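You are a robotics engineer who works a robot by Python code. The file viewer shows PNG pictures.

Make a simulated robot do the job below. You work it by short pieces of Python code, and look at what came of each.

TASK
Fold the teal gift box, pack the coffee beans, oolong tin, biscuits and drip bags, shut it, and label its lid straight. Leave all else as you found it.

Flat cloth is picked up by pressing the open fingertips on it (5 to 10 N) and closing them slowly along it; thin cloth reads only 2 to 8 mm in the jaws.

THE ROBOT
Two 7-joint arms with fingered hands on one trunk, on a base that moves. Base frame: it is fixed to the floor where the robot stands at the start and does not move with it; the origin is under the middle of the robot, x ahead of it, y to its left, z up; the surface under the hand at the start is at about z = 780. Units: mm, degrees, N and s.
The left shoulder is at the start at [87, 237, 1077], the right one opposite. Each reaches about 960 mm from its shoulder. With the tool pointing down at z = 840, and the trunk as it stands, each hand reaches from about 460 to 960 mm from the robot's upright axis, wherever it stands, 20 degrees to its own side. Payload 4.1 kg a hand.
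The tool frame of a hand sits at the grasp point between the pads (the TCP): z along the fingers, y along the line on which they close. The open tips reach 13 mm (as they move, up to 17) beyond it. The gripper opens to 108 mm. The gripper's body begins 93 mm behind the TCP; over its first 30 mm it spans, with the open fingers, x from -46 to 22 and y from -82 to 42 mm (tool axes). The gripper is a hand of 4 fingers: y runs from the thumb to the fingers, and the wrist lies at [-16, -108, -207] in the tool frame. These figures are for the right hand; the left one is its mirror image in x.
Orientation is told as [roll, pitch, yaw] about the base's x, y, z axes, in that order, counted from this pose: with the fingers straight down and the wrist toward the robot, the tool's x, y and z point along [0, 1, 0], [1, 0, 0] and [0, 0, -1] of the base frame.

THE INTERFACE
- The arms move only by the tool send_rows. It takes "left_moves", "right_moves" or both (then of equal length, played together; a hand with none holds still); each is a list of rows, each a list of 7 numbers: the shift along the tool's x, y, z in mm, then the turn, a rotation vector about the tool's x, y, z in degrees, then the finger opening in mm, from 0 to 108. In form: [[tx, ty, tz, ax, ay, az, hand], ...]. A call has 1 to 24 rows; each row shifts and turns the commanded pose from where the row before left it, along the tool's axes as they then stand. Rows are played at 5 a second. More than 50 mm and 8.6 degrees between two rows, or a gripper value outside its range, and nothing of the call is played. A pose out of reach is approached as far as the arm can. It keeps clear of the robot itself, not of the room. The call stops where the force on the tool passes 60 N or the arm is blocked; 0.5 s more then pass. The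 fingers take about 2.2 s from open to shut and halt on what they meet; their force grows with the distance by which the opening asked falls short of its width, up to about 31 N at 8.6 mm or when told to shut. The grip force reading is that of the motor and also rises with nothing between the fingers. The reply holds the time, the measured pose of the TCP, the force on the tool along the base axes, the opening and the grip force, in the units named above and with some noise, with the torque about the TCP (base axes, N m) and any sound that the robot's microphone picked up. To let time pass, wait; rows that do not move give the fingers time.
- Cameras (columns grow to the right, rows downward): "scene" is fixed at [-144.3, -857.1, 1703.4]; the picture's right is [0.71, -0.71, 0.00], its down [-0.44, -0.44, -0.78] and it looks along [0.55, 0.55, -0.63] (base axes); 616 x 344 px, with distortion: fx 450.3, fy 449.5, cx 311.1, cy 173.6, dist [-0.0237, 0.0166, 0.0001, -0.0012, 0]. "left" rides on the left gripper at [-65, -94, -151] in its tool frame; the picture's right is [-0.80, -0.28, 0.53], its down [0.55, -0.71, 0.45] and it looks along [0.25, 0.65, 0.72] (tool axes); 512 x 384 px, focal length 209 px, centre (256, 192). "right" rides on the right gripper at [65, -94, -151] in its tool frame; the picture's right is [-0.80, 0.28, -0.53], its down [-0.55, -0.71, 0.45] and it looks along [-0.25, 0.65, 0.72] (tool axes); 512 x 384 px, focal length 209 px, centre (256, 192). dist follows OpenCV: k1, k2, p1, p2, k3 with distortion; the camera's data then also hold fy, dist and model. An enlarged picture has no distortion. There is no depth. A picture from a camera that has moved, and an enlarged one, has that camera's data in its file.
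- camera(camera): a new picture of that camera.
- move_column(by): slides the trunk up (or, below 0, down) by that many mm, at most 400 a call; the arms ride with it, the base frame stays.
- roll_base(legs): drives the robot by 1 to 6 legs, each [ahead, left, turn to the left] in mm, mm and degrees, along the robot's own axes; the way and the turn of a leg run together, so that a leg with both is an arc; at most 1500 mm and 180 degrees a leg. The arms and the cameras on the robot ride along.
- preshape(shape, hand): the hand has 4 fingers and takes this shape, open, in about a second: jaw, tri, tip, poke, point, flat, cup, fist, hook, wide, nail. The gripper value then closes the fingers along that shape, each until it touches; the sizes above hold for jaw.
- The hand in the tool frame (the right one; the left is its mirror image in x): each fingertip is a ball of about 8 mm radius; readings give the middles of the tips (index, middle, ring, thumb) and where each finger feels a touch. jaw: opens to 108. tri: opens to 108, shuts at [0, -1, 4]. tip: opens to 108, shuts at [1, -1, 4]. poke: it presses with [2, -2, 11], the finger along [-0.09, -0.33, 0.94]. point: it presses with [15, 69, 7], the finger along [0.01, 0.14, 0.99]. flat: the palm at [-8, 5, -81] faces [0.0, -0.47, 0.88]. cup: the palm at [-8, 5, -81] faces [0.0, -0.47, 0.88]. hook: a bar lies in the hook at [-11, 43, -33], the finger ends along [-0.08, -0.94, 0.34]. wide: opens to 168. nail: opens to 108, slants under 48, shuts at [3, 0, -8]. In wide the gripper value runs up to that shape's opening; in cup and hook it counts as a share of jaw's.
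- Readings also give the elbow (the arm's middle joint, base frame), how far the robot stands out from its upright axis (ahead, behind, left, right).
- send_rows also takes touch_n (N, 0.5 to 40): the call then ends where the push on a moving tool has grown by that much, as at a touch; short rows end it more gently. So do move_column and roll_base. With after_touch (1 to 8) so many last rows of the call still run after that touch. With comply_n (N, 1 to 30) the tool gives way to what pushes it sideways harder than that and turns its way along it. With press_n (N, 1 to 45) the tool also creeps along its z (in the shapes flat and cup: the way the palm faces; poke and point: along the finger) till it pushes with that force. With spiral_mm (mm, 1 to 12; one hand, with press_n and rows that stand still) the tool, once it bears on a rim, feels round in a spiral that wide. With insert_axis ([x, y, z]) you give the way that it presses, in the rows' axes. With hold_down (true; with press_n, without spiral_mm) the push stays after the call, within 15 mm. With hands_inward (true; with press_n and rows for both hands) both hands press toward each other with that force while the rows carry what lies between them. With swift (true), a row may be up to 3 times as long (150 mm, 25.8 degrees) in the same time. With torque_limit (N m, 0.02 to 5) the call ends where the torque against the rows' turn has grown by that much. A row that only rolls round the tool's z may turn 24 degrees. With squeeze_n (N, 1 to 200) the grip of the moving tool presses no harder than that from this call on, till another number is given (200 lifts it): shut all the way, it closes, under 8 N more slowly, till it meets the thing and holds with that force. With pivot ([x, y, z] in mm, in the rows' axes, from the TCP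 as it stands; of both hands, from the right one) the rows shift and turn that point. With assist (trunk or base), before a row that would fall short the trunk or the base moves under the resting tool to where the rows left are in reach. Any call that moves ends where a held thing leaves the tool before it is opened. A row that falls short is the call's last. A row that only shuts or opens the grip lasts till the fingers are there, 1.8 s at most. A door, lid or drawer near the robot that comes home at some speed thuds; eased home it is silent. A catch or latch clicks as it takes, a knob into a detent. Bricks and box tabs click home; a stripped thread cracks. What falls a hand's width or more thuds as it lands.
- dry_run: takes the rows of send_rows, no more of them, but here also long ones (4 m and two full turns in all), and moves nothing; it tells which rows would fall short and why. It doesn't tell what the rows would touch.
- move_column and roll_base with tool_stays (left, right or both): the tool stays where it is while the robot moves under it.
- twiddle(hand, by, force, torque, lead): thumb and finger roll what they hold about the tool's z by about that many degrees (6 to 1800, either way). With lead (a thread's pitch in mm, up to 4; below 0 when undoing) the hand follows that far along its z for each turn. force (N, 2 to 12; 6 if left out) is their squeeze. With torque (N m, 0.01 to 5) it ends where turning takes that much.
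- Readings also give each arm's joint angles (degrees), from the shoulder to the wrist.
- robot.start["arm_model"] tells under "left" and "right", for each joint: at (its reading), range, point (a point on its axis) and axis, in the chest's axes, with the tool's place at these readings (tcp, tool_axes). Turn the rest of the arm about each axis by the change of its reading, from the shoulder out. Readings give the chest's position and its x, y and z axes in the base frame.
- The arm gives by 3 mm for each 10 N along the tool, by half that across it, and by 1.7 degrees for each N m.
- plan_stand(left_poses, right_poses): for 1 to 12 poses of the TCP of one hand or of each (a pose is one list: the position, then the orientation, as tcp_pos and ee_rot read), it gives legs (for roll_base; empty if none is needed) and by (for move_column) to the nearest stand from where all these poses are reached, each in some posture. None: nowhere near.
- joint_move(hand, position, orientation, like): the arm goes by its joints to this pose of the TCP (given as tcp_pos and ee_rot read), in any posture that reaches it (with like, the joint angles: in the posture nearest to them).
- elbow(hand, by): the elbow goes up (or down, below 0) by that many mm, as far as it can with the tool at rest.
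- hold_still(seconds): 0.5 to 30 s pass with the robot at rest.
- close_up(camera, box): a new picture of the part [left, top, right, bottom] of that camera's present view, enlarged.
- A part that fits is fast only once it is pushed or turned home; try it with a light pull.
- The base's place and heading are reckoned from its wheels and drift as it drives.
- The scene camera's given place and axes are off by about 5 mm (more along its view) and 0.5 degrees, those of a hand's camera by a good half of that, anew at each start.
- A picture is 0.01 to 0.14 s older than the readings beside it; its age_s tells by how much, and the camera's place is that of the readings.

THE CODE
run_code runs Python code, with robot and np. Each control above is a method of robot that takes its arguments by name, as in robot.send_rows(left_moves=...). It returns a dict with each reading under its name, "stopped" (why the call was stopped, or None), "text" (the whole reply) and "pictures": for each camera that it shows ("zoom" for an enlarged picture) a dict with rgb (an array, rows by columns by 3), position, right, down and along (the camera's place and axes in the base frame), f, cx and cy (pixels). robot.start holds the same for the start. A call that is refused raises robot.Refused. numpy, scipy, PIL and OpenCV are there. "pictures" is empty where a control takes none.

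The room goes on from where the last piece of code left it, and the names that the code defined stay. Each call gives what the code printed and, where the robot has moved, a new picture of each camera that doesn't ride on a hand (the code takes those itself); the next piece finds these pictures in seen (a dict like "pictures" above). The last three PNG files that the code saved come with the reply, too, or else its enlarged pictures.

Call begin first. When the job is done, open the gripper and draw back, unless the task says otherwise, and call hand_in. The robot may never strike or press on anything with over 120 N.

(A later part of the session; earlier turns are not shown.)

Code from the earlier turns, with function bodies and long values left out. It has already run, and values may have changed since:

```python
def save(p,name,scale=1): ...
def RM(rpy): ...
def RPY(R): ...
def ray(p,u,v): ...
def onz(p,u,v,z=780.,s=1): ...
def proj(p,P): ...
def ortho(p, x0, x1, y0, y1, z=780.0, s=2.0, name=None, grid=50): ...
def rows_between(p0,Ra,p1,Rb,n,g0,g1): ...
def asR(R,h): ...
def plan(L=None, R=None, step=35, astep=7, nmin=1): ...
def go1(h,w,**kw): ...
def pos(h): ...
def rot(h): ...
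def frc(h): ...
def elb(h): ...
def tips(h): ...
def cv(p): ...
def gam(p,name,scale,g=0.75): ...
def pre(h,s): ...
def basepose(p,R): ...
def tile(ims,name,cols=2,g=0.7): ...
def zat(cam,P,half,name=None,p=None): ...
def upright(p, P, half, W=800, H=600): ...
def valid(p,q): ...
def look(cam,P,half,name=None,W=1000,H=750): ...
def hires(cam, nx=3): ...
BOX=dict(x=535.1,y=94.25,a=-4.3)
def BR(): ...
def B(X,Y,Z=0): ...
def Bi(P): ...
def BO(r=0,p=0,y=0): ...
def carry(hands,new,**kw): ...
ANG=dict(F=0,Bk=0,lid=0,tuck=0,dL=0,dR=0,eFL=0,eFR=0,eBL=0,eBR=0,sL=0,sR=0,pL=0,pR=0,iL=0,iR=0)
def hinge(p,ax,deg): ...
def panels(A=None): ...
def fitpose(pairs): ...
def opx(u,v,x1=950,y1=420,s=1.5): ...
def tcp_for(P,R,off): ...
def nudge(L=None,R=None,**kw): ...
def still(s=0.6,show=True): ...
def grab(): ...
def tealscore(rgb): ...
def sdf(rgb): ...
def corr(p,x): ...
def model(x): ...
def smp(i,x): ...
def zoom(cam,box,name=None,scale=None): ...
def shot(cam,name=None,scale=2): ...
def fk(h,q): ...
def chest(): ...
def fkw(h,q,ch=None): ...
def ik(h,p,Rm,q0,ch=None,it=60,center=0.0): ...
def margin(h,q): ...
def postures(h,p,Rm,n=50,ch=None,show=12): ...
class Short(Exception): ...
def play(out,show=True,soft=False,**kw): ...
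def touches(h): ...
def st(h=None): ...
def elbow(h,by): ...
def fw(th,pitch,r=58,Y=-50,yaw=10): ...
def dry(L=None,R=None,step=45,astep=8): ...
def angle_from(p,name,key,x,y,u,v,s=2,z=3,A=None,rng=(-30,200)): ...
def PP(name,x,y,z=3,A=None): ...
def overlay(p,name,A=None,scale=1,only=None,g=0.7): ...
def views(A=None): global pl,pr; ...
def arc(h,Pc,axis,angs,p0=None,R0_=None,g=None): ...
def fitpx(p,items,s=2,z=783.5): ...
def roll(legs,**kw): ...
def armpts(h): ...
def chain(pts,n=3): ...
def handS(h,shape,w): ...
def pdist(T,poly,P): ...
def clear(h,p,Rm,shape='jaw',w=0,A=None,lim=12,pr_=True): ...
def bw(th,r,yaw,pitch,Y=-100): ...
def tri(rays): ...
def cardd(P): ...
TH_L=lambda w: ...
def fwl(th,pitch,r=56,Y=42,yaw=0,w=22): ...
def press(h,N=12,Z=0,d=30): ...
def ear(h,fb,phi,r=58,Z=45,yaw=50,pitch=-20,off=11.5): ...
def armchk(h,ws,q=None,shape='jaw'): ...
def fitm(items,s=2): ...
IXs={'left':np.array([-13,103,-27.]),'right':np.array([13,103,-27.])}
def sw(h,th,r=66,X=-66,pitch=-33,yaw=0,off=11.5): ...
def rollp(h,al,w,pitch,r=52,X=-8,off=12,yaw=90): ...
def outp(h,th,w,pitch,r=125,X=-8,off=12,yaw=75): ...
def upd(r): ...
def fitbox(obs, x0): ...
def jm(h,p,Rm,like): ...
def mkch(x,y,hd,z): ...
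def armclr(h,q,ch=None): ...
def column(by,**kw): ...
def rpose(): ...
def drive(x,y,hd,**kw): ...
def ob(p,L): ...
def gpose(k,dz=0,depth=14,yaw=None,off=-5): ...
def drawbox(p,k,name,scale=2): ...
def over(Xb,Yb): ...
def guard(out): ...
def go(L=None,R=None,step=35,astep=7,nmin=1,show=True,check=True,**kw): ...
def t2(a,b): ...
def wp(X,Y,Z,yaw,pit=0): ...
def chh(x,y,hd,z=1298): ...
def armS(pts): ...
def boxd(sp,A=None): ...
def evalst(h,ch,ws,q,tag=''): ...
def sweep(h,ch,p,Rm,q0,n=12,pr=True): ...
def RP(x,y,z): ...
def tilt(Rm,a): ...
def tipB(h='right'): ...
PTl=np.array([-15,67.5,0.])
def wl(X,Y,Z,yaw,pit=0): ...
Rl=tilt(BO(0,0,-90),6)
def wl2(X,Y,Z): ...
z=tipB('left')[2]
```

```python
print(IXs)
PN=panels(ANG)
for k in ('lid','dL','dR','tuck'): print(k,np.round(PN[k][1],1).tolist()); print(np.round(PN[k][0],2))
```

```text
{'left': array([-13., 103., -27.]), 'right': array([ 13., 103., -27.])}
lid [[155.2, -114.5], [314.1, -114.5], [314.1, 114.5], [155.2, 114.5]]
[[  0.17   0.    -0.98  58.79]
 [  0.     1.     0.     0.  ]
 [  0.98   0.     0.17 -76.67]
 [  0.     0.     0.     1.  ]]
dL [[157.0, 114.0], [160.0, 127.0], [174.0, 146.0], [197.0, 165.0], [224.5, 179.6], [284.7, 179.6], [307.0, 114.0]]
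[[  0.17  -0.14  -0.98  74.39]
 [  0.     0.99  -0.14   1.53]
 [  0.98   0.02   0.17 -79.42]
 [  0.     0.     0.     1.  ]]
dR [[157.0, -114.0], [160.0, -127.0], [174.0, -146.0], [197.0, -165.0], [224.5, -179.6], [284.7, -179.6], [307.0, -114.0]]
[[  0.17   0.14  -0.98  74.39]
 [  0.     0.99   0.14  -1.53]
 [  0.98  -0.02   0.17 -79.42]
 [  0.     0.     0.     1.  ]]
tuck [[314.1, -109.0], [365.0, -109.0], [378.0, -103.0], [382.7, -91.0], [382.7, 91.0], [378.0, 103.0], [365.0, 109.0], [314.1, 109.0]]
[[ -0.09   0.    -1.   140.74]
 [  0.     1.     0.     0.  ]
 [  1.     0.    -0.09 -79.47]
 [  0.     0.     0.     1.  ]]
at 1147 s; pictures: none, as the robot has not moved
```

```python
MT={'right':np.array([-12,115,-21.]),'left':np.array([12,115,-21.])}
fT=np.array([0,.78,.62]); fT/=np.linalg.norm(fT); nT=np.array([0,-fT[2],fT[1]])
def flatR(h,f,n):
    f=np.array(f,float); f/=np.linalg.norm(f); n=np.array(n,float); n-=f*(n@f); n/=np.linalg.norm(n)
    return np.c_[np.cross(f,n),f,n]@np.c_[[1,0,0],fT,nT].T
def lidframe(A=None):
    o=PP('lid',155.2,0,1.5,A); e=PP('lid',255.2,0,1.5,A)-o; e/=np.linalg.norm(e); y=BR()[:,1]; u=np.cross(y,e)
    return o,e,y,u   # hinge middle, along lid, left, outward normal
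def dustpose(h,phi,out=0,back=0,gam=12,dn=8,a=18,s_=102,A=None):
    o,e,y,u=lidframe(A); sg=1 if h=='left' else -1; v=y*sg; g=np.radians(gam); ph=np.radians(phi)
    f2=np.array([np.cos(g),-np.sin(g)]); o2=np.array([np.sin(g),np.cos(g)])
    if phi<=90-gam: M=65.5*np.array([-np.sin(ph),np.cos(ph)])+a*f2+9*o2
    else: M=(65.5-a)*np.array([-np.sin(ph),np.cos(ph)])+9.3*np.array([np.cos(ph),np.sin(ph)])
    f=f2[0]*u+f2[1]*v; n=-(o2[0]*u+o2[1]*v); f=f*np.cos(np.radians(dn))-e*np.sin(np.radians(dn))
    Rm=flatR(h,f,n); P=o+e*s_+v*(114+M[1]+out)+u*(M[0]-back)
    return (tcp_for(P,Rm,MT[h]),Rm,None)
print(lidframe())
ch=chh(-200,-20,0,1120)
for h in ('right','left'):
    w=dustpose(h,8,out=15); o=postures(h,w[0],w[1],n=25,ch=ch,show=4)
    q=[x for x in o if x[2][2]<1100][0][1]
    evalst(h,ch,[dustpose(h,ph)[:2] for ph in (8,60,120)],q)
```

```text
(array([596.51,  -3.49, 857.19]), array([0.17, 0.01, 0.98]), array([-0.05,  1.  ,  0.  ]), array([ 0.98,  0.05, -0.17]))
35 [  49   55  -40   95 -129   29  -61] [ 138. -520. 1013.]
35 [ 32  20 -12 109  30 -59 101] [ 108. -362.  835.]
34 [ 32  11  -4 109  29 -65  92] [ 108. -310.  821.]
34 [  34   28   -5   94 -130   51  -96] [ 116. -413.  866.]
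     [  49   53  -39   96 -132   31  -60] e0.000 mg 32 card 300 box 144 elb [ 144. -511. 1006.]
     [  46   51  -35  107 -141   41  -52] e0.000 mg 23 card 354 box 151 elb [ 136. -508.  985.]
     [  47   44  -35  110 -148   49  -48] e0.000 mg 16 card 386 box 145 elb [ 158. -469.  965.]
35 [  87   67 -112  104  -32  -30 -125] [ 157.  481. 1196.]
31 [ 30   8  -1 113  23 -68  92] [ 93. 253. 808.]
29 [  75   68  -96  105  -23  -29 -143] [ 144.  499. 1147.]
28 [  31   31   -4  100 -136   53  -87] [ 98. 393. 863.]
     [ 30   7  -2 113  21 -68  92] e0.000 mg 30 card 624 box 144 elb [ 95. 243. 808.]
     [ 27   3  -6 121  15 -73  96] e0.000 mg 23 card 618 box 151 elb [ 74. 218. 794.]
     [ 28  -2 -12 120   7 -72  98] e0.000 mg 21 card 579 box 144 elb [ 71. 179. 795.]
at 1147 s; pictures: none, as the robot has not moved
```

```python
go(L=[((500,230,1080),(0,0,-60),104)],R=[((500,-270,1100),(0,0,60),30)])
drive(-215,-25,0)
column(-110)
pre('left','flat'); pre('right','flat')
W={h:dustpose(h,8,out=25,back=170) for h in ('left','right')}
for h in W: print(W[h][0].round()); armchk(h,[W[h],dustpose(h,8,out=15),dustpose(h,120)],shape='flat')
```

```text
L p [ 501.   229.4 1079.4] rpy [  0.   -0.1 -60.3] F [ 0.3  0.4 -0.2] w 0.0 gf 0.1 j [ 28  78 -22 130  91 -62  -8] elb [ 186.  535. 1243.] T -
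R p [ 499.1 -270.9 1100.8] rpy [-0.2  0.1 59.8] F [-0.4  0.2 -1.1] w 29.4 gf 0.1 j [ 67  83 -68 137  83 -45  12] elb [ 245. -641. 1350.] T -
robot [-209.  -22.] -0.5 [576.0, 289.0, 678.0, 647.0] None
chest [-205.  -22. 1184.] None
left flat w 103.8 [[-11.5, 102.8, -25.5], [11.7, 105.5, -12.5], [35.2, 97.1, -17.0], [-13.4, 51.8, -28.1]]
right flat w 103.6 [[12.5, 102.0, -24.7], [-10.8, 112.4, -17.3], [-35.0, 100.3, -19.5], [12.6, 49.9, -26.4]]
[ 365.  124. 1023.]
   q [  8  26 -17 140  15 -63 114] e0.000 mg 4 card 618 tbl - lwall 197 bwall 585 elb [-49. 371. 843.]
   q [ 25  24 -17 109  23 -49 108] e0.000 mg 35 card 565 tbl 200 lwall 220 bwall 417 elb [ 59. 348. 878.]
   q [ 23  12 -24 115   6 -57 113] e0.000 mg 29 card 481 tbl 209 lwall 297 bwall 467 elb [ 48. 271. 850.]
[ 378. -152. 1023.]
   q [ 15  44 -30 135  14 -49 132] e0.000 mg 9 card 288 tbl - lwall 833 bwall 565 elb [ -16. -510.  918.]
   q [ 33  37 -35 104  23 -36 125] e0.000 mg 40 card 188 tbl 192 lwall 815 bwall 398 elb [  93. -456.  941.]
   q [ 31  26 -37 112   8 -49 130] e0.000 mg 32 card 299 tbl 209 lwall 717 bwall 458 elb [  88. -391.  898.]
at 1154 s; pictures: scene
```

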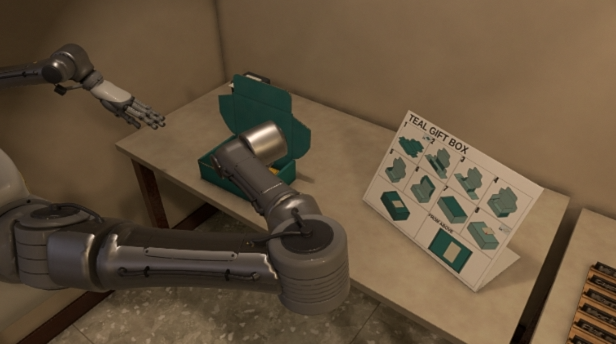

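```python
W={h:dustpose(h,8,out=30,back=110) for h in ('left','right')}
go(L=[W['left']],R=[W['right']])
for h in W: print(np.round((np.array(tips(h))-pos(h))@rot(h),1).tolist())
views(ANG)
```

```text
Traceback (most recent call last):
  File "code171", line 2, in <module>
    go(L=[W['left']],R=[W['right']])
    ~~^^^^^^^^^^^^^^^^^^^^^^^^^^^^^^
  File "code97", line 22, in go
    if check: guard(out)
              ~~~~~^^^^^
  File "code97", line 19, in guard
    if min(worst)<22: raise Short(f'guard {h}: card/leftwall/backwall {np.round(worst)}')
                      ^^^^^^^^^^^^^^^^^^^^^^^^^^^^^^^^^^^^^^^^^^^^^^^^^^^^^^^^^^^^^^^^^^^
Short: guard left: card/leftwall/backwall [572.  -6. 572.]
at 1154 s; pictures: none, as the robot has not moved
```

```python
st()
elbow('left',-150)
```

```text
L p [307.9 271.9 969.9] rpy [  0.1   0.  -60.5] F [ 0.2 -1.  -0.3] w 103.8 gf 0.0 j [ 28  78 -22 130  91 -62  -8] elb [  -7.  577. 1131.] T -
R p [ 304.9 -228.7  991. ] rpy [-0.2  0.1 59.8] F [-0.5 -0.1  0.4] w 103.6 gf 0.0 j [ 67  83 -68 137  83 -45  12] elb [  49. -599. 1241.] T -
L p [308.4 271.3 970. ] rpy [ -0.2  -0.2 -60.5] F [-0.1  0.1 -0.6] w 103.8 gf 0.0 j [ 22  53   0 130  83 -91  -9] elb [ 13. 513. 989.] T -
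at 1156 s; pictures: scene
```

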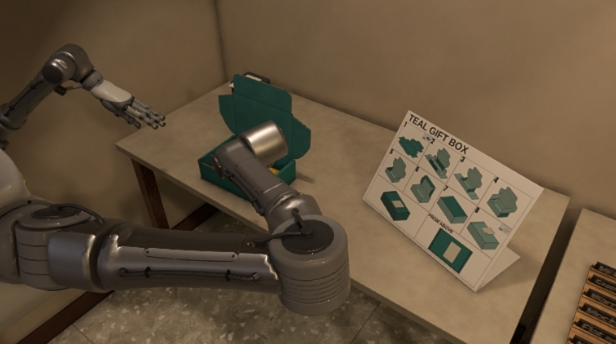

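```python
go(L=[W['left']],R=[W['right']])
for h in W: print(np.round((np.array(tips(h))-pos(h))@rot(h),1).tolist())
views(ANG)
```

```text
L p [ 423.4  130.6 1012.7] rpy [-79.9  14.8  30.5] F [-0.   0.4 -0.7] w 103.8 gf 0.1 j [ 14   8  -4 131  21 -69  92] elb [-14. 265. 824.] T -
R p [ 437.  -152.6 1013.4] rpy [ 80.3  15.1 -24.9] F [-1.2 -0.8  0.4] w 103.6 gf 0.1 j [ 20  40 -28 126  20 -47 126] elb [  11. -487.  912.] T -
[[-12.9, 103.0, -27.1], [12.4, 113.6, -21.2], [35.0, 105.6, -25.8], [-14.2, 53.2, -30.0]]
[[13.6, 103.8, -26.8], [-10.6, 114.1, -21.1], [-35.3, 105.3, -26.7], [13.9, 52.4, -30.4]]
at 1160 s; pictures: scene, a.png, b.png
```

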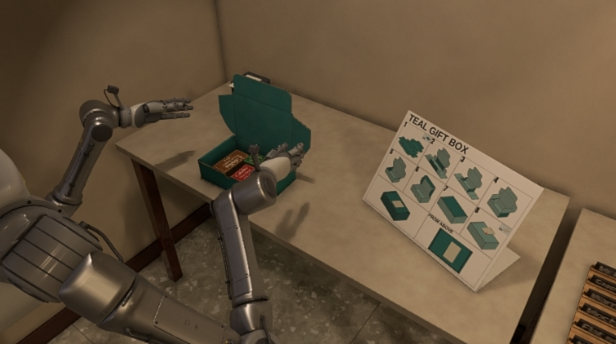

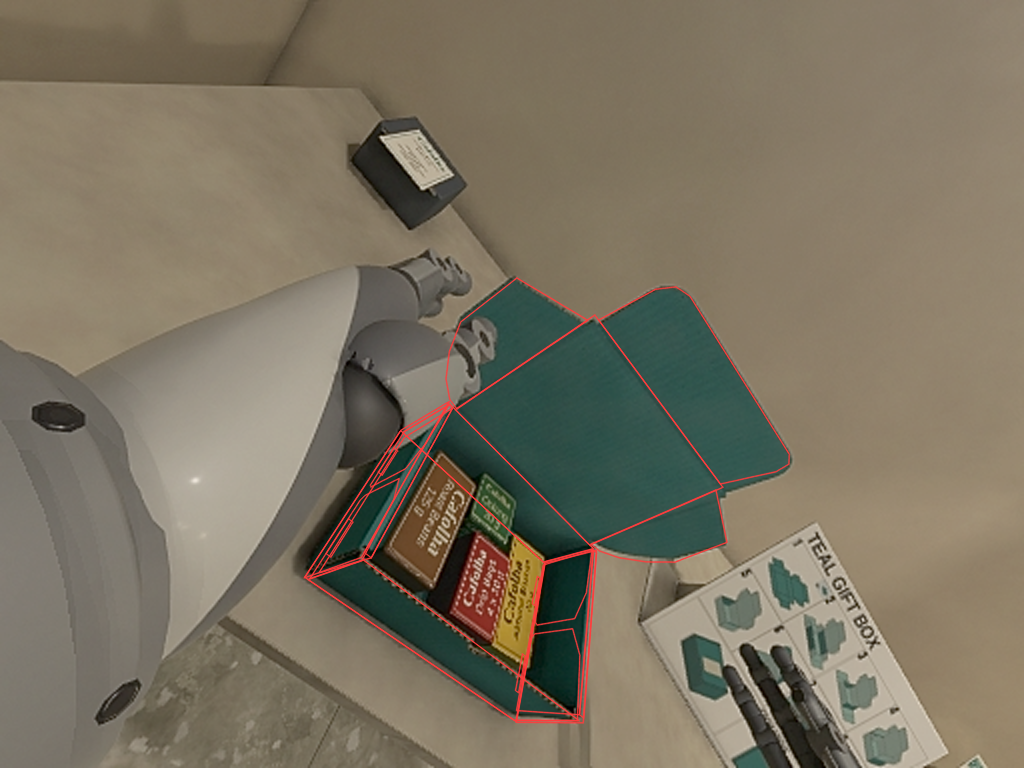

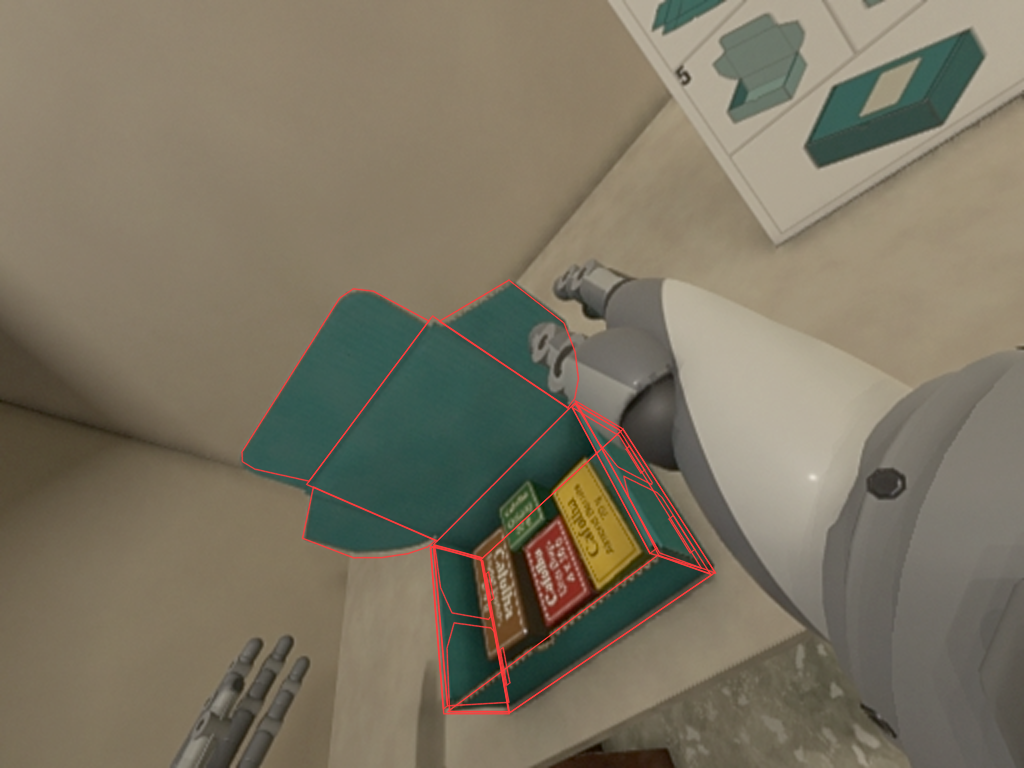

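```python
def both(f,ls,**kw): return go(L=[f('left',x) for x in ls],R=[f('right',x) for x in ls],**kw)
both(lambda h,x: dustpose(h,8,out=x[0],back=x[1],a=24),[(16,0)],show=False)
both(lambda h,x: dustpose(h,x,a=24),[8,18,28],step=4)
both(lambda h,x: dustpose(h,x,a=22),[36,45],step=4)
views({**ANG,'dL':45,'dR':45})
```

```text
L p [519.2  99.6 995.2] rpy [-80.2  15.3  30.9] F [ 0.6  4.7 -2.6] w 103.8 gf 0.0 j [ 23  12 -10 112  19 -57  98] elb [ 52. 275. 851.] T  [-, [12.5, 91.9, -33.2], [36.6, 99.1, -30.5], -]
R p [ 528.4 -115.1  995.2] rpy [ 80.2  15.5 -25.6] F [ 1.1 -4.  -0.6] w 103.6 gf 0.1 j [ 30  32 -31 108  20 -43 122] elb [  86. -425.  915.] T  [[8.2, 84.4, -38.3], -, [-36.0, 97.9, -30.0], -]
L p [ 499.6   85.4 1000.4] rpy [-80.2  15.3  30.4] F [-0.6  2.1  0.4] w 0.0 gf 0.0 j [ 22  13 -14 116  16 -58 103] elb [ 42. 286. 847.] T  [-, -, [33.5, 92.1, -29.8], -]
R p [ 510.5 -101.9  999.6] rpy [ 80.3  15.  -25.2] F [-0.1 -2.6 -0.6] w 103.6 gf 0.1 j [ 29  30 -31 111  18 -45 123] elb [  73. -422.  906.] T  [-, -, [-34.6, 89.6, -31.7], -]
at 1166 s; pictures: scene, a.png, b.png
```

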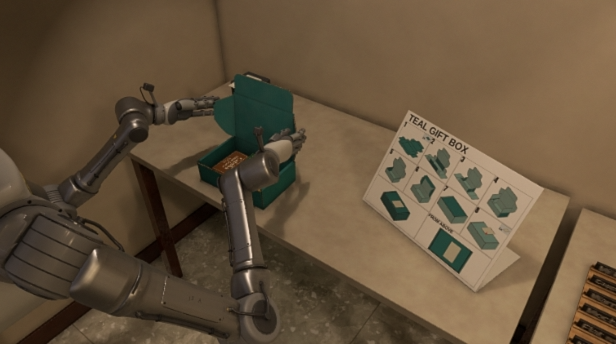

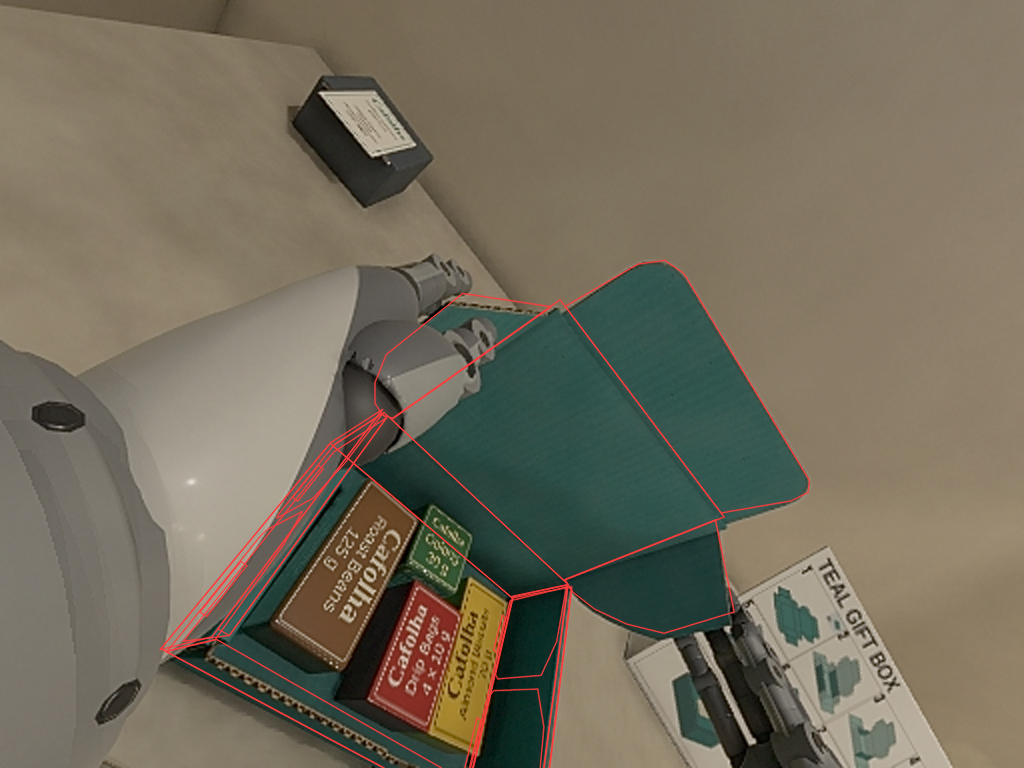

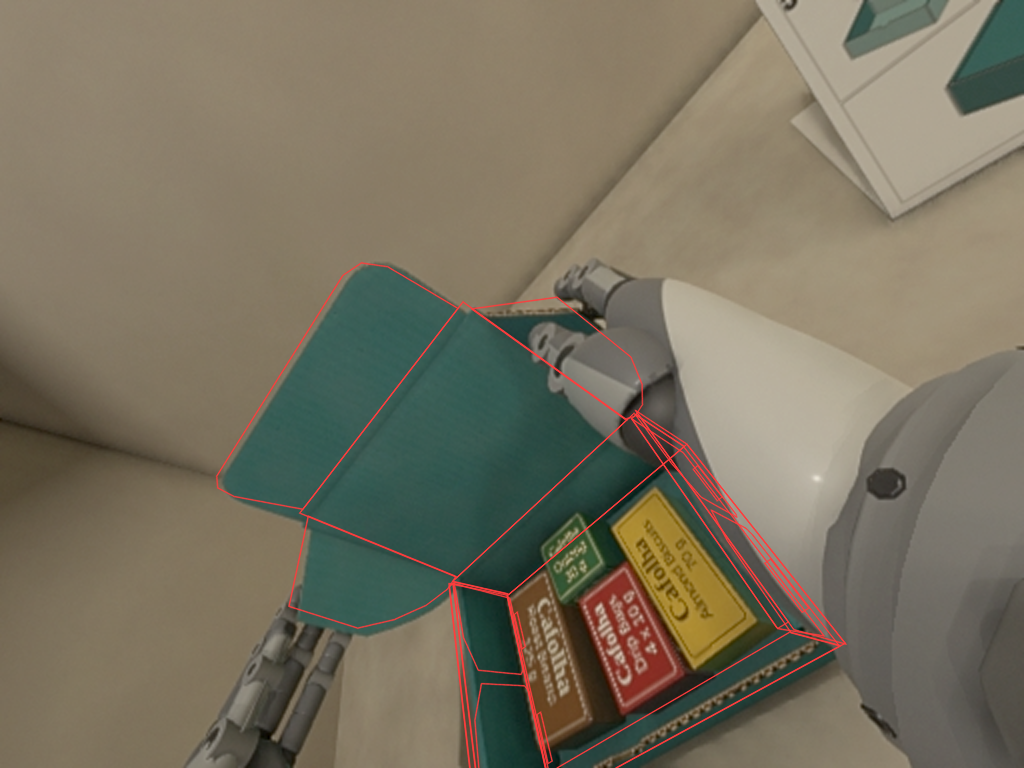

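```python
both(lambda h,x: dustpose(h,x,a=22),[55,66,78,90],step=4)
both(lambda h,x: dustpose(h,x,a=22),[100,110,120],step=3)
views({**ANG,'dL':120,'dR':120})
```

```text
L p [ 483.6   43.8 1004.1] rpy [-80.5  15.2  30.2] F [-0.1  2.2  0.3] w 0.0 gf 0.1 j [ 22  11 -19 117  10 -58 108] elb [ 40. 272. 846.] T  [[-13.0, 101.0, -22.2], -, [34.8, 101.7, -20.3], -]
R p [ 486.9  -60.1 1003.3] rpy [ 80.5  15.4 -24.4] F [-0.4 -1.4 -0.8] w 0.2 gf 0.1 j [ 29  26 -33 114  12 -49 125] elb [  75. -395.  895.] T  [[12.7, 101.9, -20.7], [-11.8, 112.7, -16.3], [-35.2, 102.2, -18.2], -]
L p [ 485.    22.2 1003.3] rpy [-80.4  14.9  30.5] F [0.1 3.7 0.7] w 0.0 gf 0.1 j [ 23  12 -23 116   6 -57 113] elb [ 48. 269. 849.] T  [[-13.9, 103.7, -19.1], [10.2, 116.1, -17.3], -, -]
R p [ 487.8  -39.5 1004.1] rpy [ 80.1  15.  -25.4] F [-0.4 -3.2  0.4] w 103.7 gf 0.1 j [ 30  23 -34 113   9 -51 125] elb [  82. -376.  889.] T  [-, [-10.3, 117.0, -16.5], -, -]
at 1172 s; pictures: scene, a.png, b.png
```

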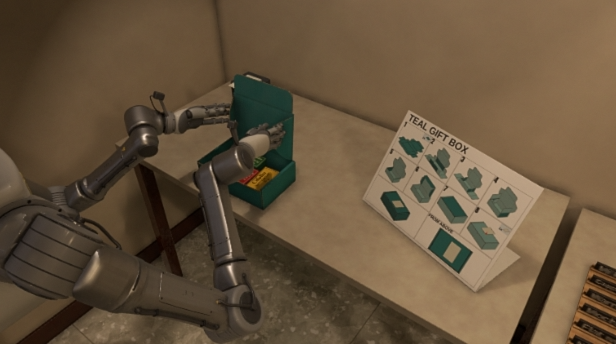

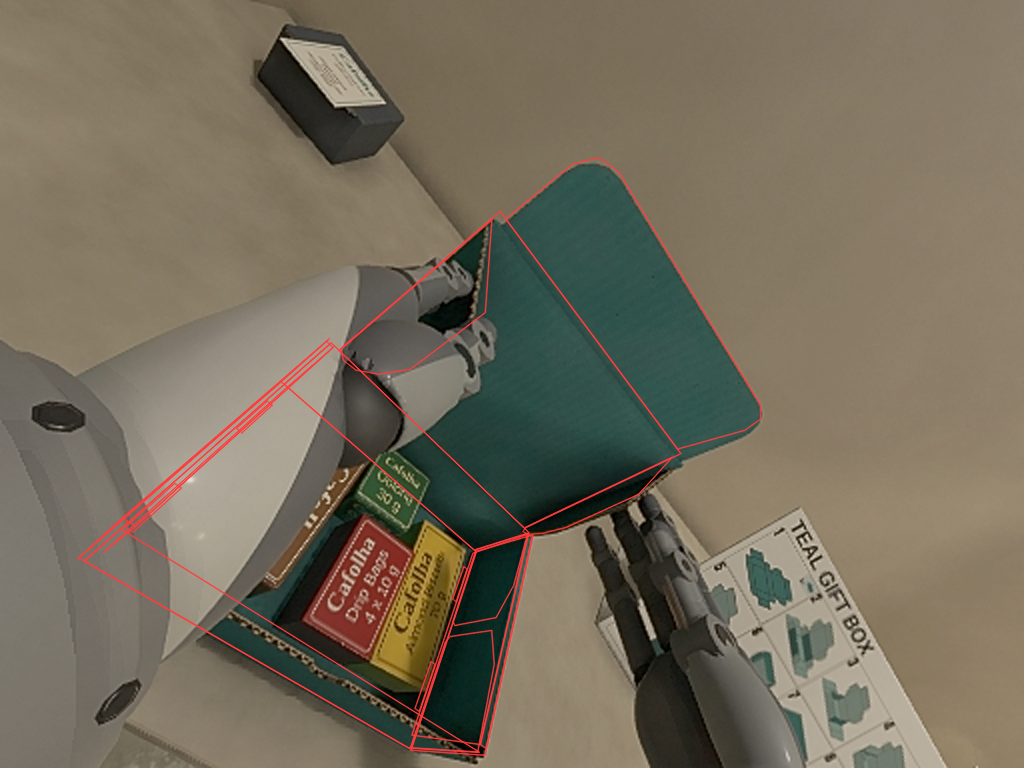

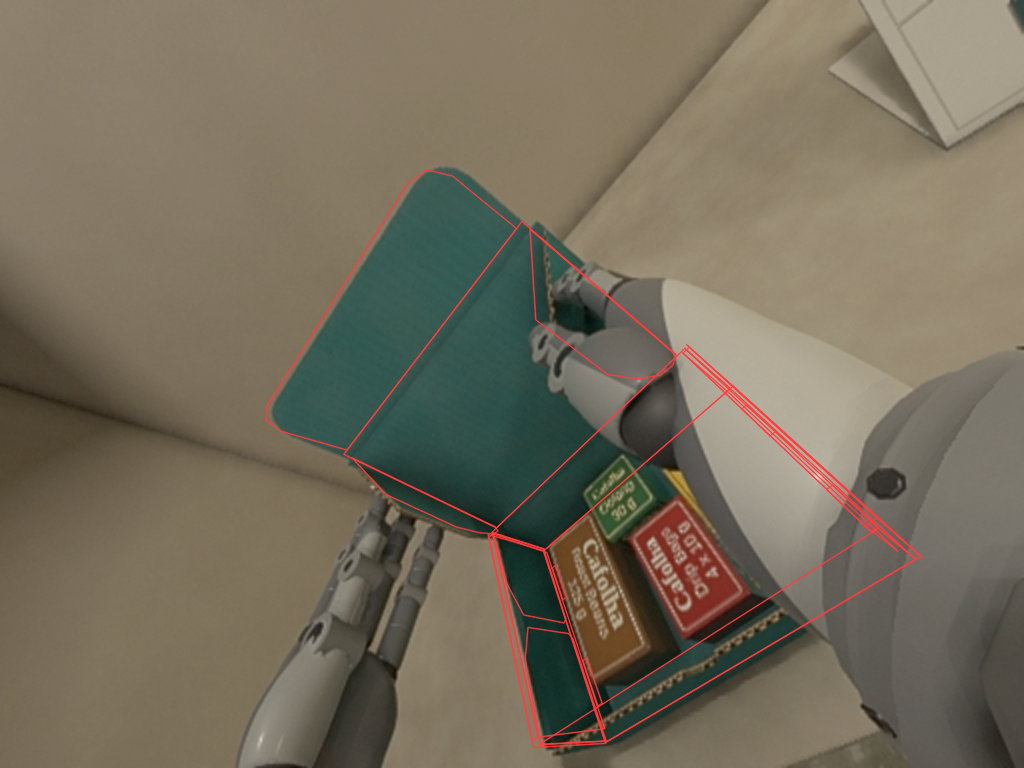

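```python
both(lambda h,x: dustpose(h,x,a=22),[122],step=3,show=False)
still(20)
both(lambda h,x: dustpose(h,x,a=22),[110,95,80],step=5,show=False)
both(lambda h,x: dustpose(h,80,out=x[0],back=x[1],a=22),[(8,20),(0,100)],step=15)
still(1,False)
views({**ANG,'dL':92,'dR':92})
```

```text
L p [ 485.1   18.1 1002.1] rpy [-80.4  15.4  29.7] F [-0.6  1.5 -0.7] w 0.2 gf 0.1 j [ 24  12 -23 115   7 -58 113] elb [ 48. 273. 851.] T  [-, [11.1, 114.7, -15.6], -, -]
R p [ 489.9  -35.5 1003. ] rpy [ 80.6  15.  -24.7] F [ 0.5 -0.8 -0.1] w 0.1 gf 0.1 j [ 30  23 -35 112   9 -50 126] elb [  80. -375.  888.] T  [-, [-10.2, 117.1, -15.7], -, -]
L p [ 387.5   46.4 1017.9] rpy [-80.5  15.2  30.3] F [-0.3 -0.3 -0.2] w 0.2 gf 0.0 j [ 14  15 -25 134   4 -66 114] elb [-17. 296. 826.] T -
R p [ 392.5  -73.2 1020.8] rpy [ 80.1  15.5 -25.4] F [-1.   0.5 -0.6] w 104.1 gf 0.1 j [ 20  29 -34 132   7 -59 128] elb [  23. -420.  873.] T -
at 1198 s; pictures: scene, a.png, b.png
```

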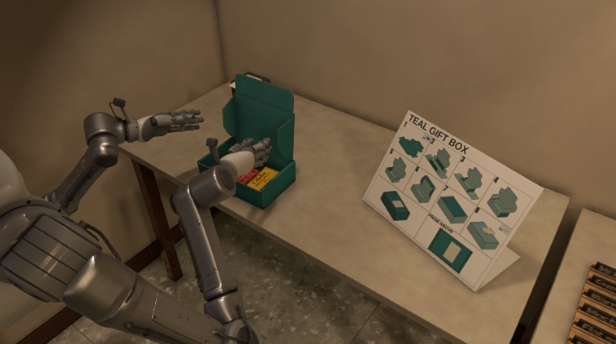

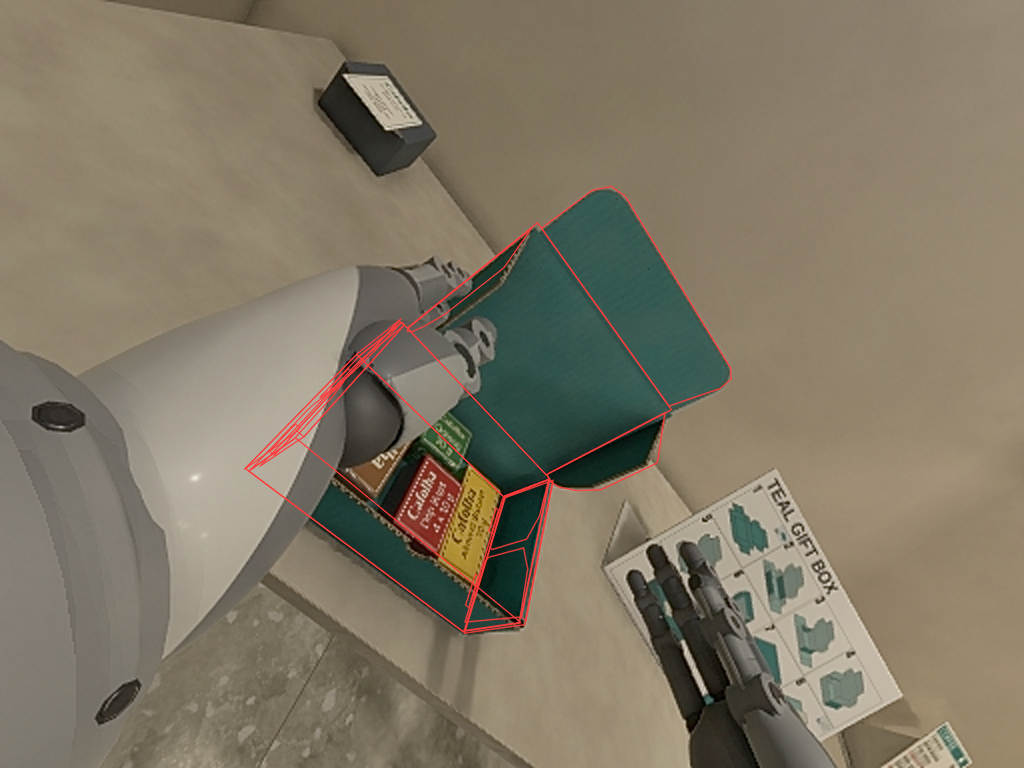

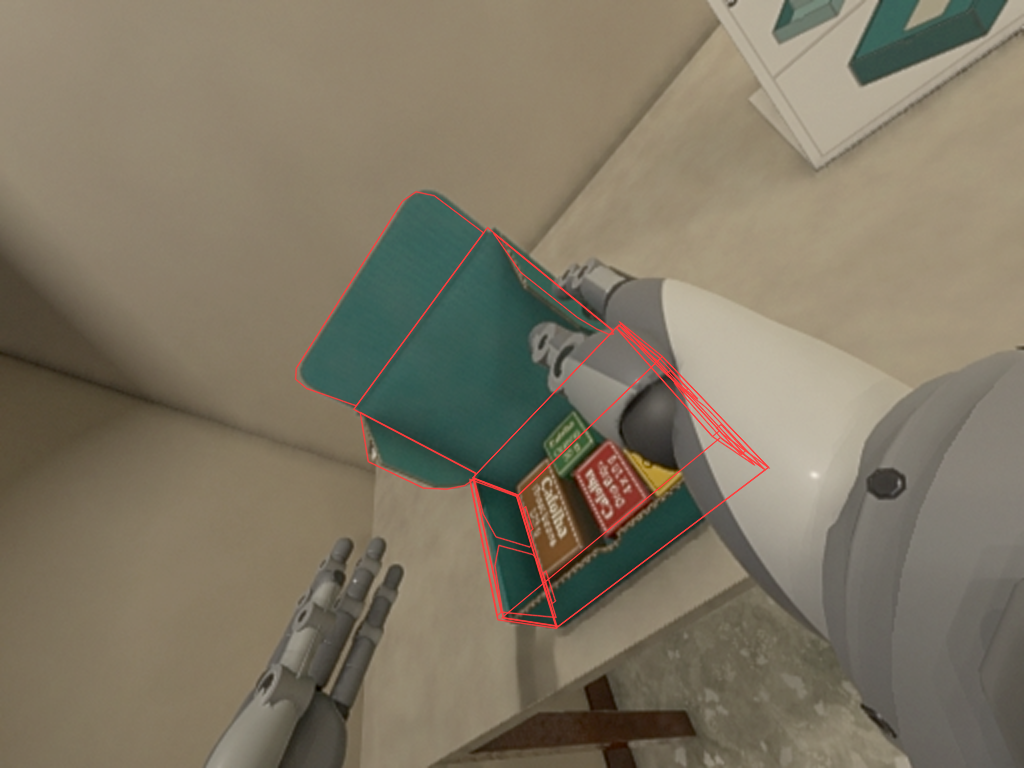

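```python
z1=look('left',B(70,0,170),190,'a.png')
z2=look('right',B(70,0,170),190,'b.png')
```

```text
at 1198 s; pictures: a.png, b.png
```

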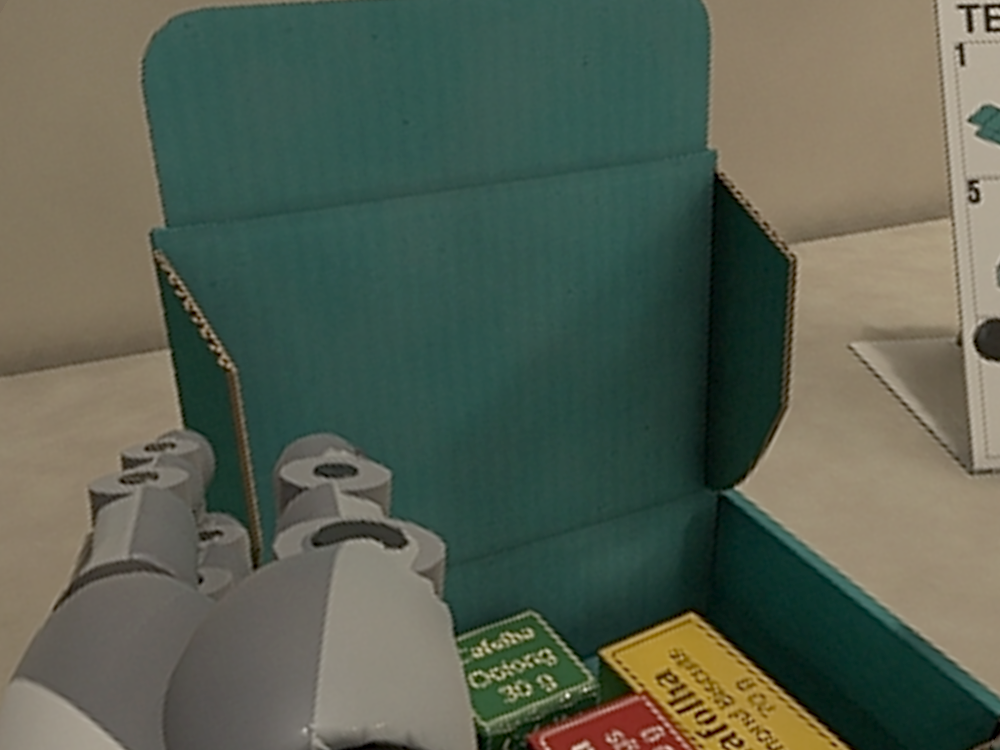

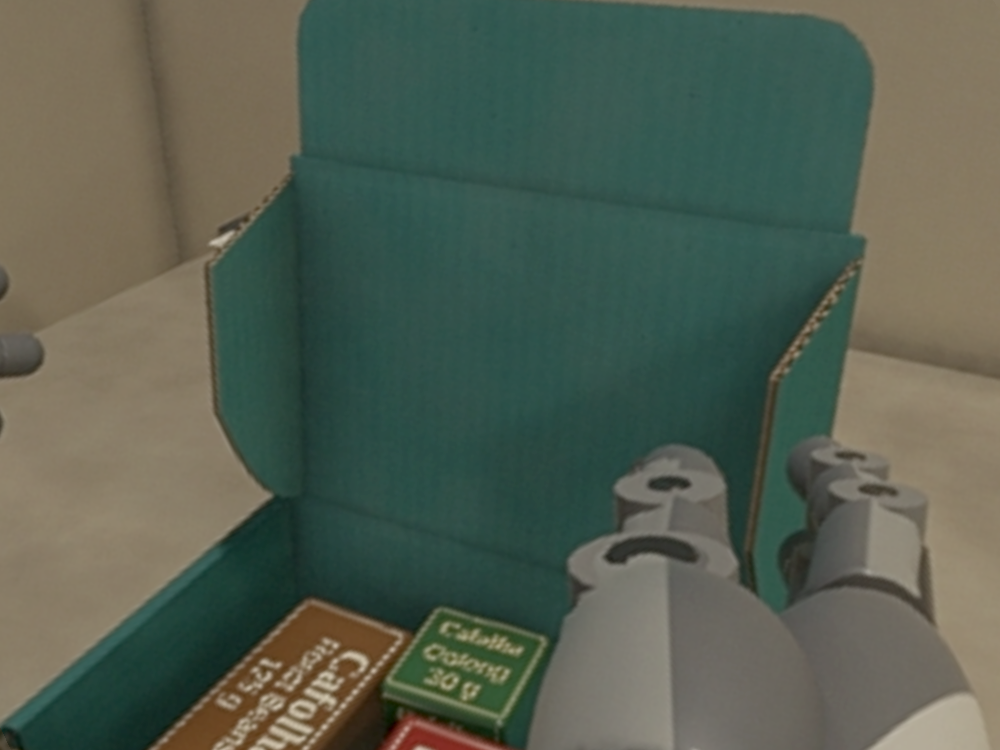

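```python
Q={}
for n,a,b in [('dLtip',(231,369),(209,265)),('dLroot',(157,251),(292,174)),('dRtip',(794,259),(775,378)),('dRroot',(718,172),(860,258)),('lidL',(150,230),(290,156)),('lidR',(717,149),(865,237))]:
    P,e=t2(a,b); Q[n]=Bi(P); print(n,Bi(P).round(1),e)
for c in 'LR':
    d=Q['d'+c+'tip']-Q['d'+c+'root']; s=1 if c=='L' else -1
    u=Bi(BR()@np.zeros(3)+lidframe()[3]+B(0,0,0))
    print(c,'angle',np.degrees(np.arctan2(-d@u,s*d[1])))
print(Bi(PP('lid',314.1,114.5,3)),Bi(PP('lid',314.1,-114.5,3)))
```

```text
dLtip [ 36.5 105.3 209.4] [0.9, 0.9]
dLroot [102.5 113.  226.1] [1.1, 1.1]
dRtip [  36.8 -107.6  209.4] [0.8, 0.8]
dRroot [ 102.3 -119.1  226. ] [0.1, 0.1]
lidL [103.6 114.1 233.3] [1.0, 1.0]
lidR [ 104.4 -119.4  234.1] [1.1, 1.1]
L angle 97.1094460672939
R angle 100.53067659042433
[111.48 115.64 235.51] [ 111.48 -115.64  235.51]
at 1198 s; pictures: none, as the robot has not moved
```

```python
BOX.update(x=508.5,y=-10.2); ANG.update(dL=97,dR=100,lid=-7.5)
def tuckpose(psi,out=0,back=0,gam=-6,a=24,Y=0,A=None,h='right'):
    o,e,y,u=lidframe(A); g=np.radians(gam); ph=np.radians(psi)
    f2=np.array([np.cos(g),-np.sin(g)]); o2=np.array([np.sin(g),np.cos(g)])
    if psi<=90-gam: M=68.5*np.array([-np.sin(ph),np.cos(ph)])+a*f2+9*o2
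    else: M=(68.5-a)*np.array([-np.sin(ph),np.cos(ph)])+9.3*np.array([np.cos(ph),np.sin(ph)])
    Rm=flatR(h,f2[0]*u+f2[1]*e,-(o2[0]*u+o2[1]*e)); P=o+e*(159+M[1]+out)+u*(M[0]-back)+y*Y
    return (tcp_for(P,Rm,MT[h]),Rm,None)
ws=[tuckpose(15,out=25,back=90),tuckpose(15,out=15),tuckpose(60),tuckpose(110)]
armchk('right',ws,shape='flat')
for psi in (15,60,90,110):
    w=tuckpose(psi); clear('right',w[0],w[1],'flat',0,{**ANG,'tuck':psi},lim=20)
wL=dustpose('left',8,out=70,back=110)
armchk('left',[wL],shape='flat')
```

```text
q [ 66  30 -71 114  -1 -92  87] e0.000 mg 23 card 420 tbl - lwall 562 bwall 484 elb [ 230. -355. 1074.]
   q [ 68  28 -71  96  -1 -77  87] e0.000 mg 38 card 388 tbl 283 lwall 558 bwall 396 elb [ 236. -338. 1080.]
   q [ 63  28 -74 103  -6 -82  90] e0.000 mg 33 card 391 tbl 243 lwall 561 bwall 444 elb [ 221. -350. 1048.]
   q [ 58  27 -77 102 -12 -81  93] e0.000 mg 34 card 382 tbl 193 lwall 561 bwall 460 elb [ 206. -353. 1020.]
  clr r idx/tuck:-4 mid/tuck:-1 ring/tuck:-4
  clr r idx/tuck:-6 mid/tuck:-2 ring/tuck:-5
  clr r idx/tuck:-7 mid/tuck:-3 ring/tuck:-5
  clr r idx/tuck:-3 mid/tuck:-4 ring/tuck:-3
   q [ 10  29 -12 130  24 -53 109] e0.000 mg 14 card 640 tbl - lwall 172 bwall 534 elb [-40. 396. 858.]
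at 1198 s; pictures: none, as the robot has not moved
```

```python
go(L=[wL],R=[tuckpose(15,out=25,back=130)],show=False)
go(R=[tuckpose(15,out=22,back=0)],show=False)
go(R=[tuckpose(15,out=2),tuckpose(25,out=2),tuckpose(36,out=2),tuckpose(48,out=2),tuckpose(60,out=2)],step=4)
views({**ANG,'tuck':60})
```

```text
R p [504.5   3.  990.4] rpy [ -0.3 -38.4   3. ] F [-0.6 -1.5 15.6] w 104.1 gf 0.1 j [ 62  28 -74 104  -9 -82  90] elb [ 218. -350. 1045.] T  [-, [-11.6, 117.1, -26.2], [-38.5, 113.8, -26.3], -]
at 1207 s; pictures: scene, a.png, b.png
```

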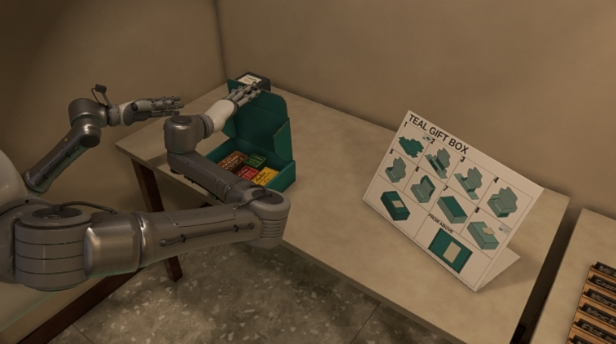

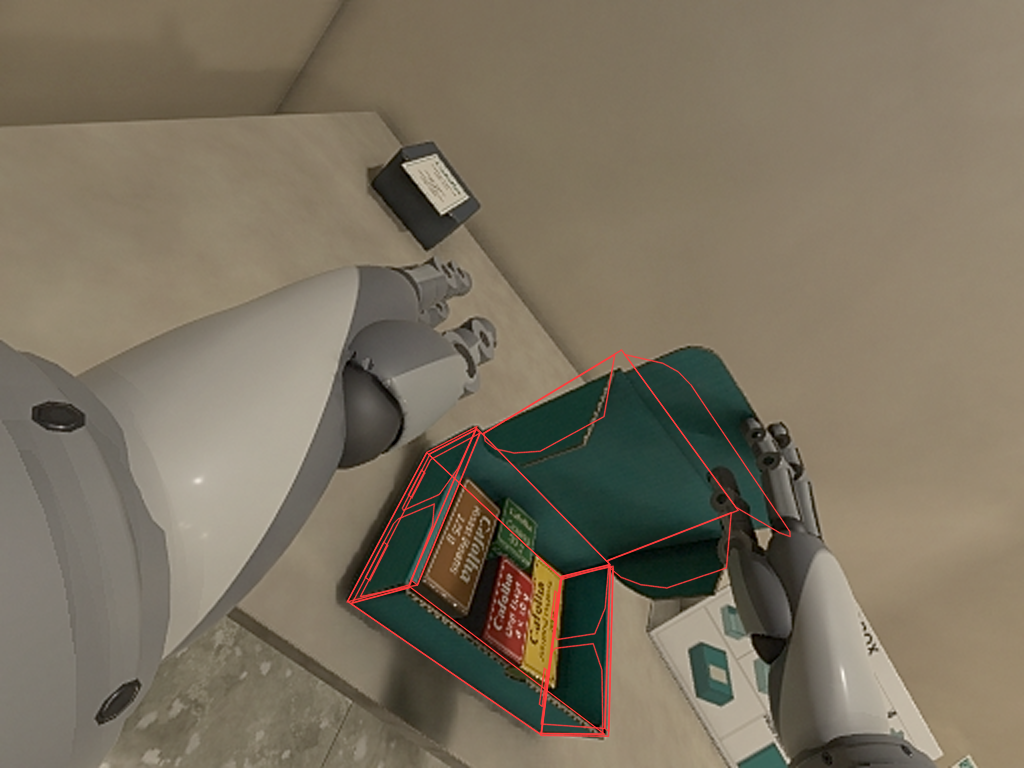

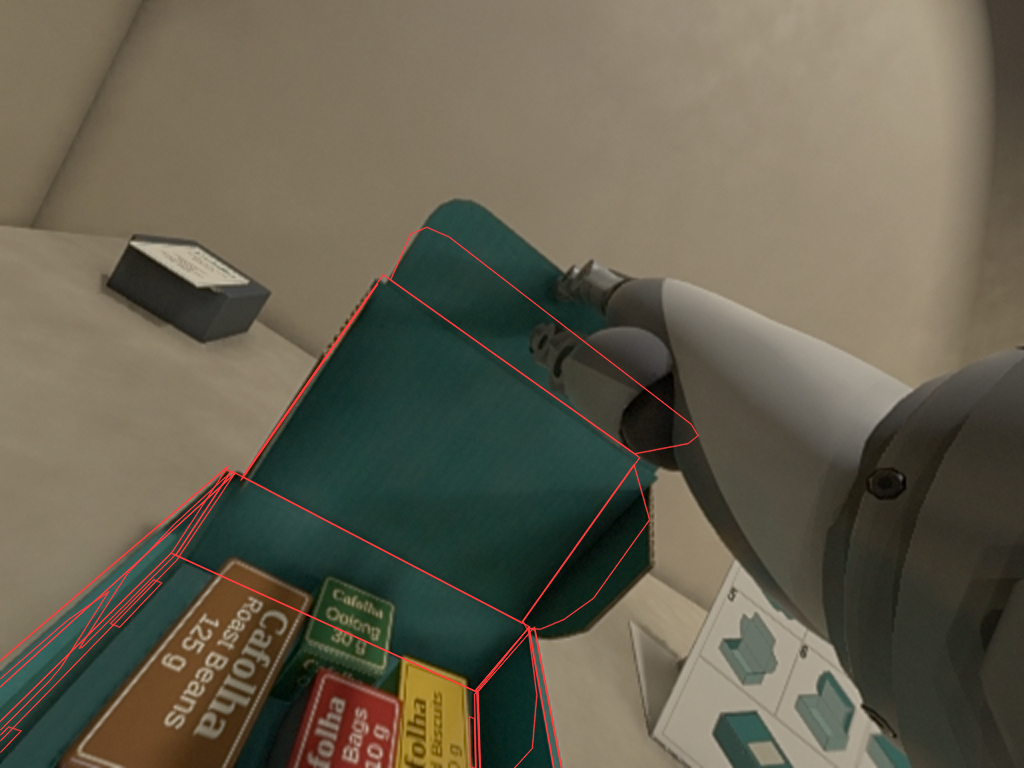

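```python
print(Bi(np.array(tips('right'))).round(1))
z1=look('left',B(80,60,240),140,'a.png')
p=pos('right').copy(); Rm=rot('right').copy()
go(R=[(p+[8,0,30],Rm,None),(p+[8,0,50],Rm,None)],step=8)
z1b=look('left',B(80,60,240),140,'b.png')
```

```text
[[ 60.8  26.2 296.1]
 [ 73.5   1.8 308.3]
 [ 63.5 -21.2 297.6]
 [ 18.8  27.6 266.7]]
R p [ 515.8    3.  1032.5] rpy [  0.  -36.2   2.9] F [-0.2 -0.1  0.8] w 104.1 gf 0.0 j [ 66  29 -70 105  -2 -84  86] elb [ 234. -352. 1074.] T -
at 1209 s; pictures: scene, a.png, b.png
```

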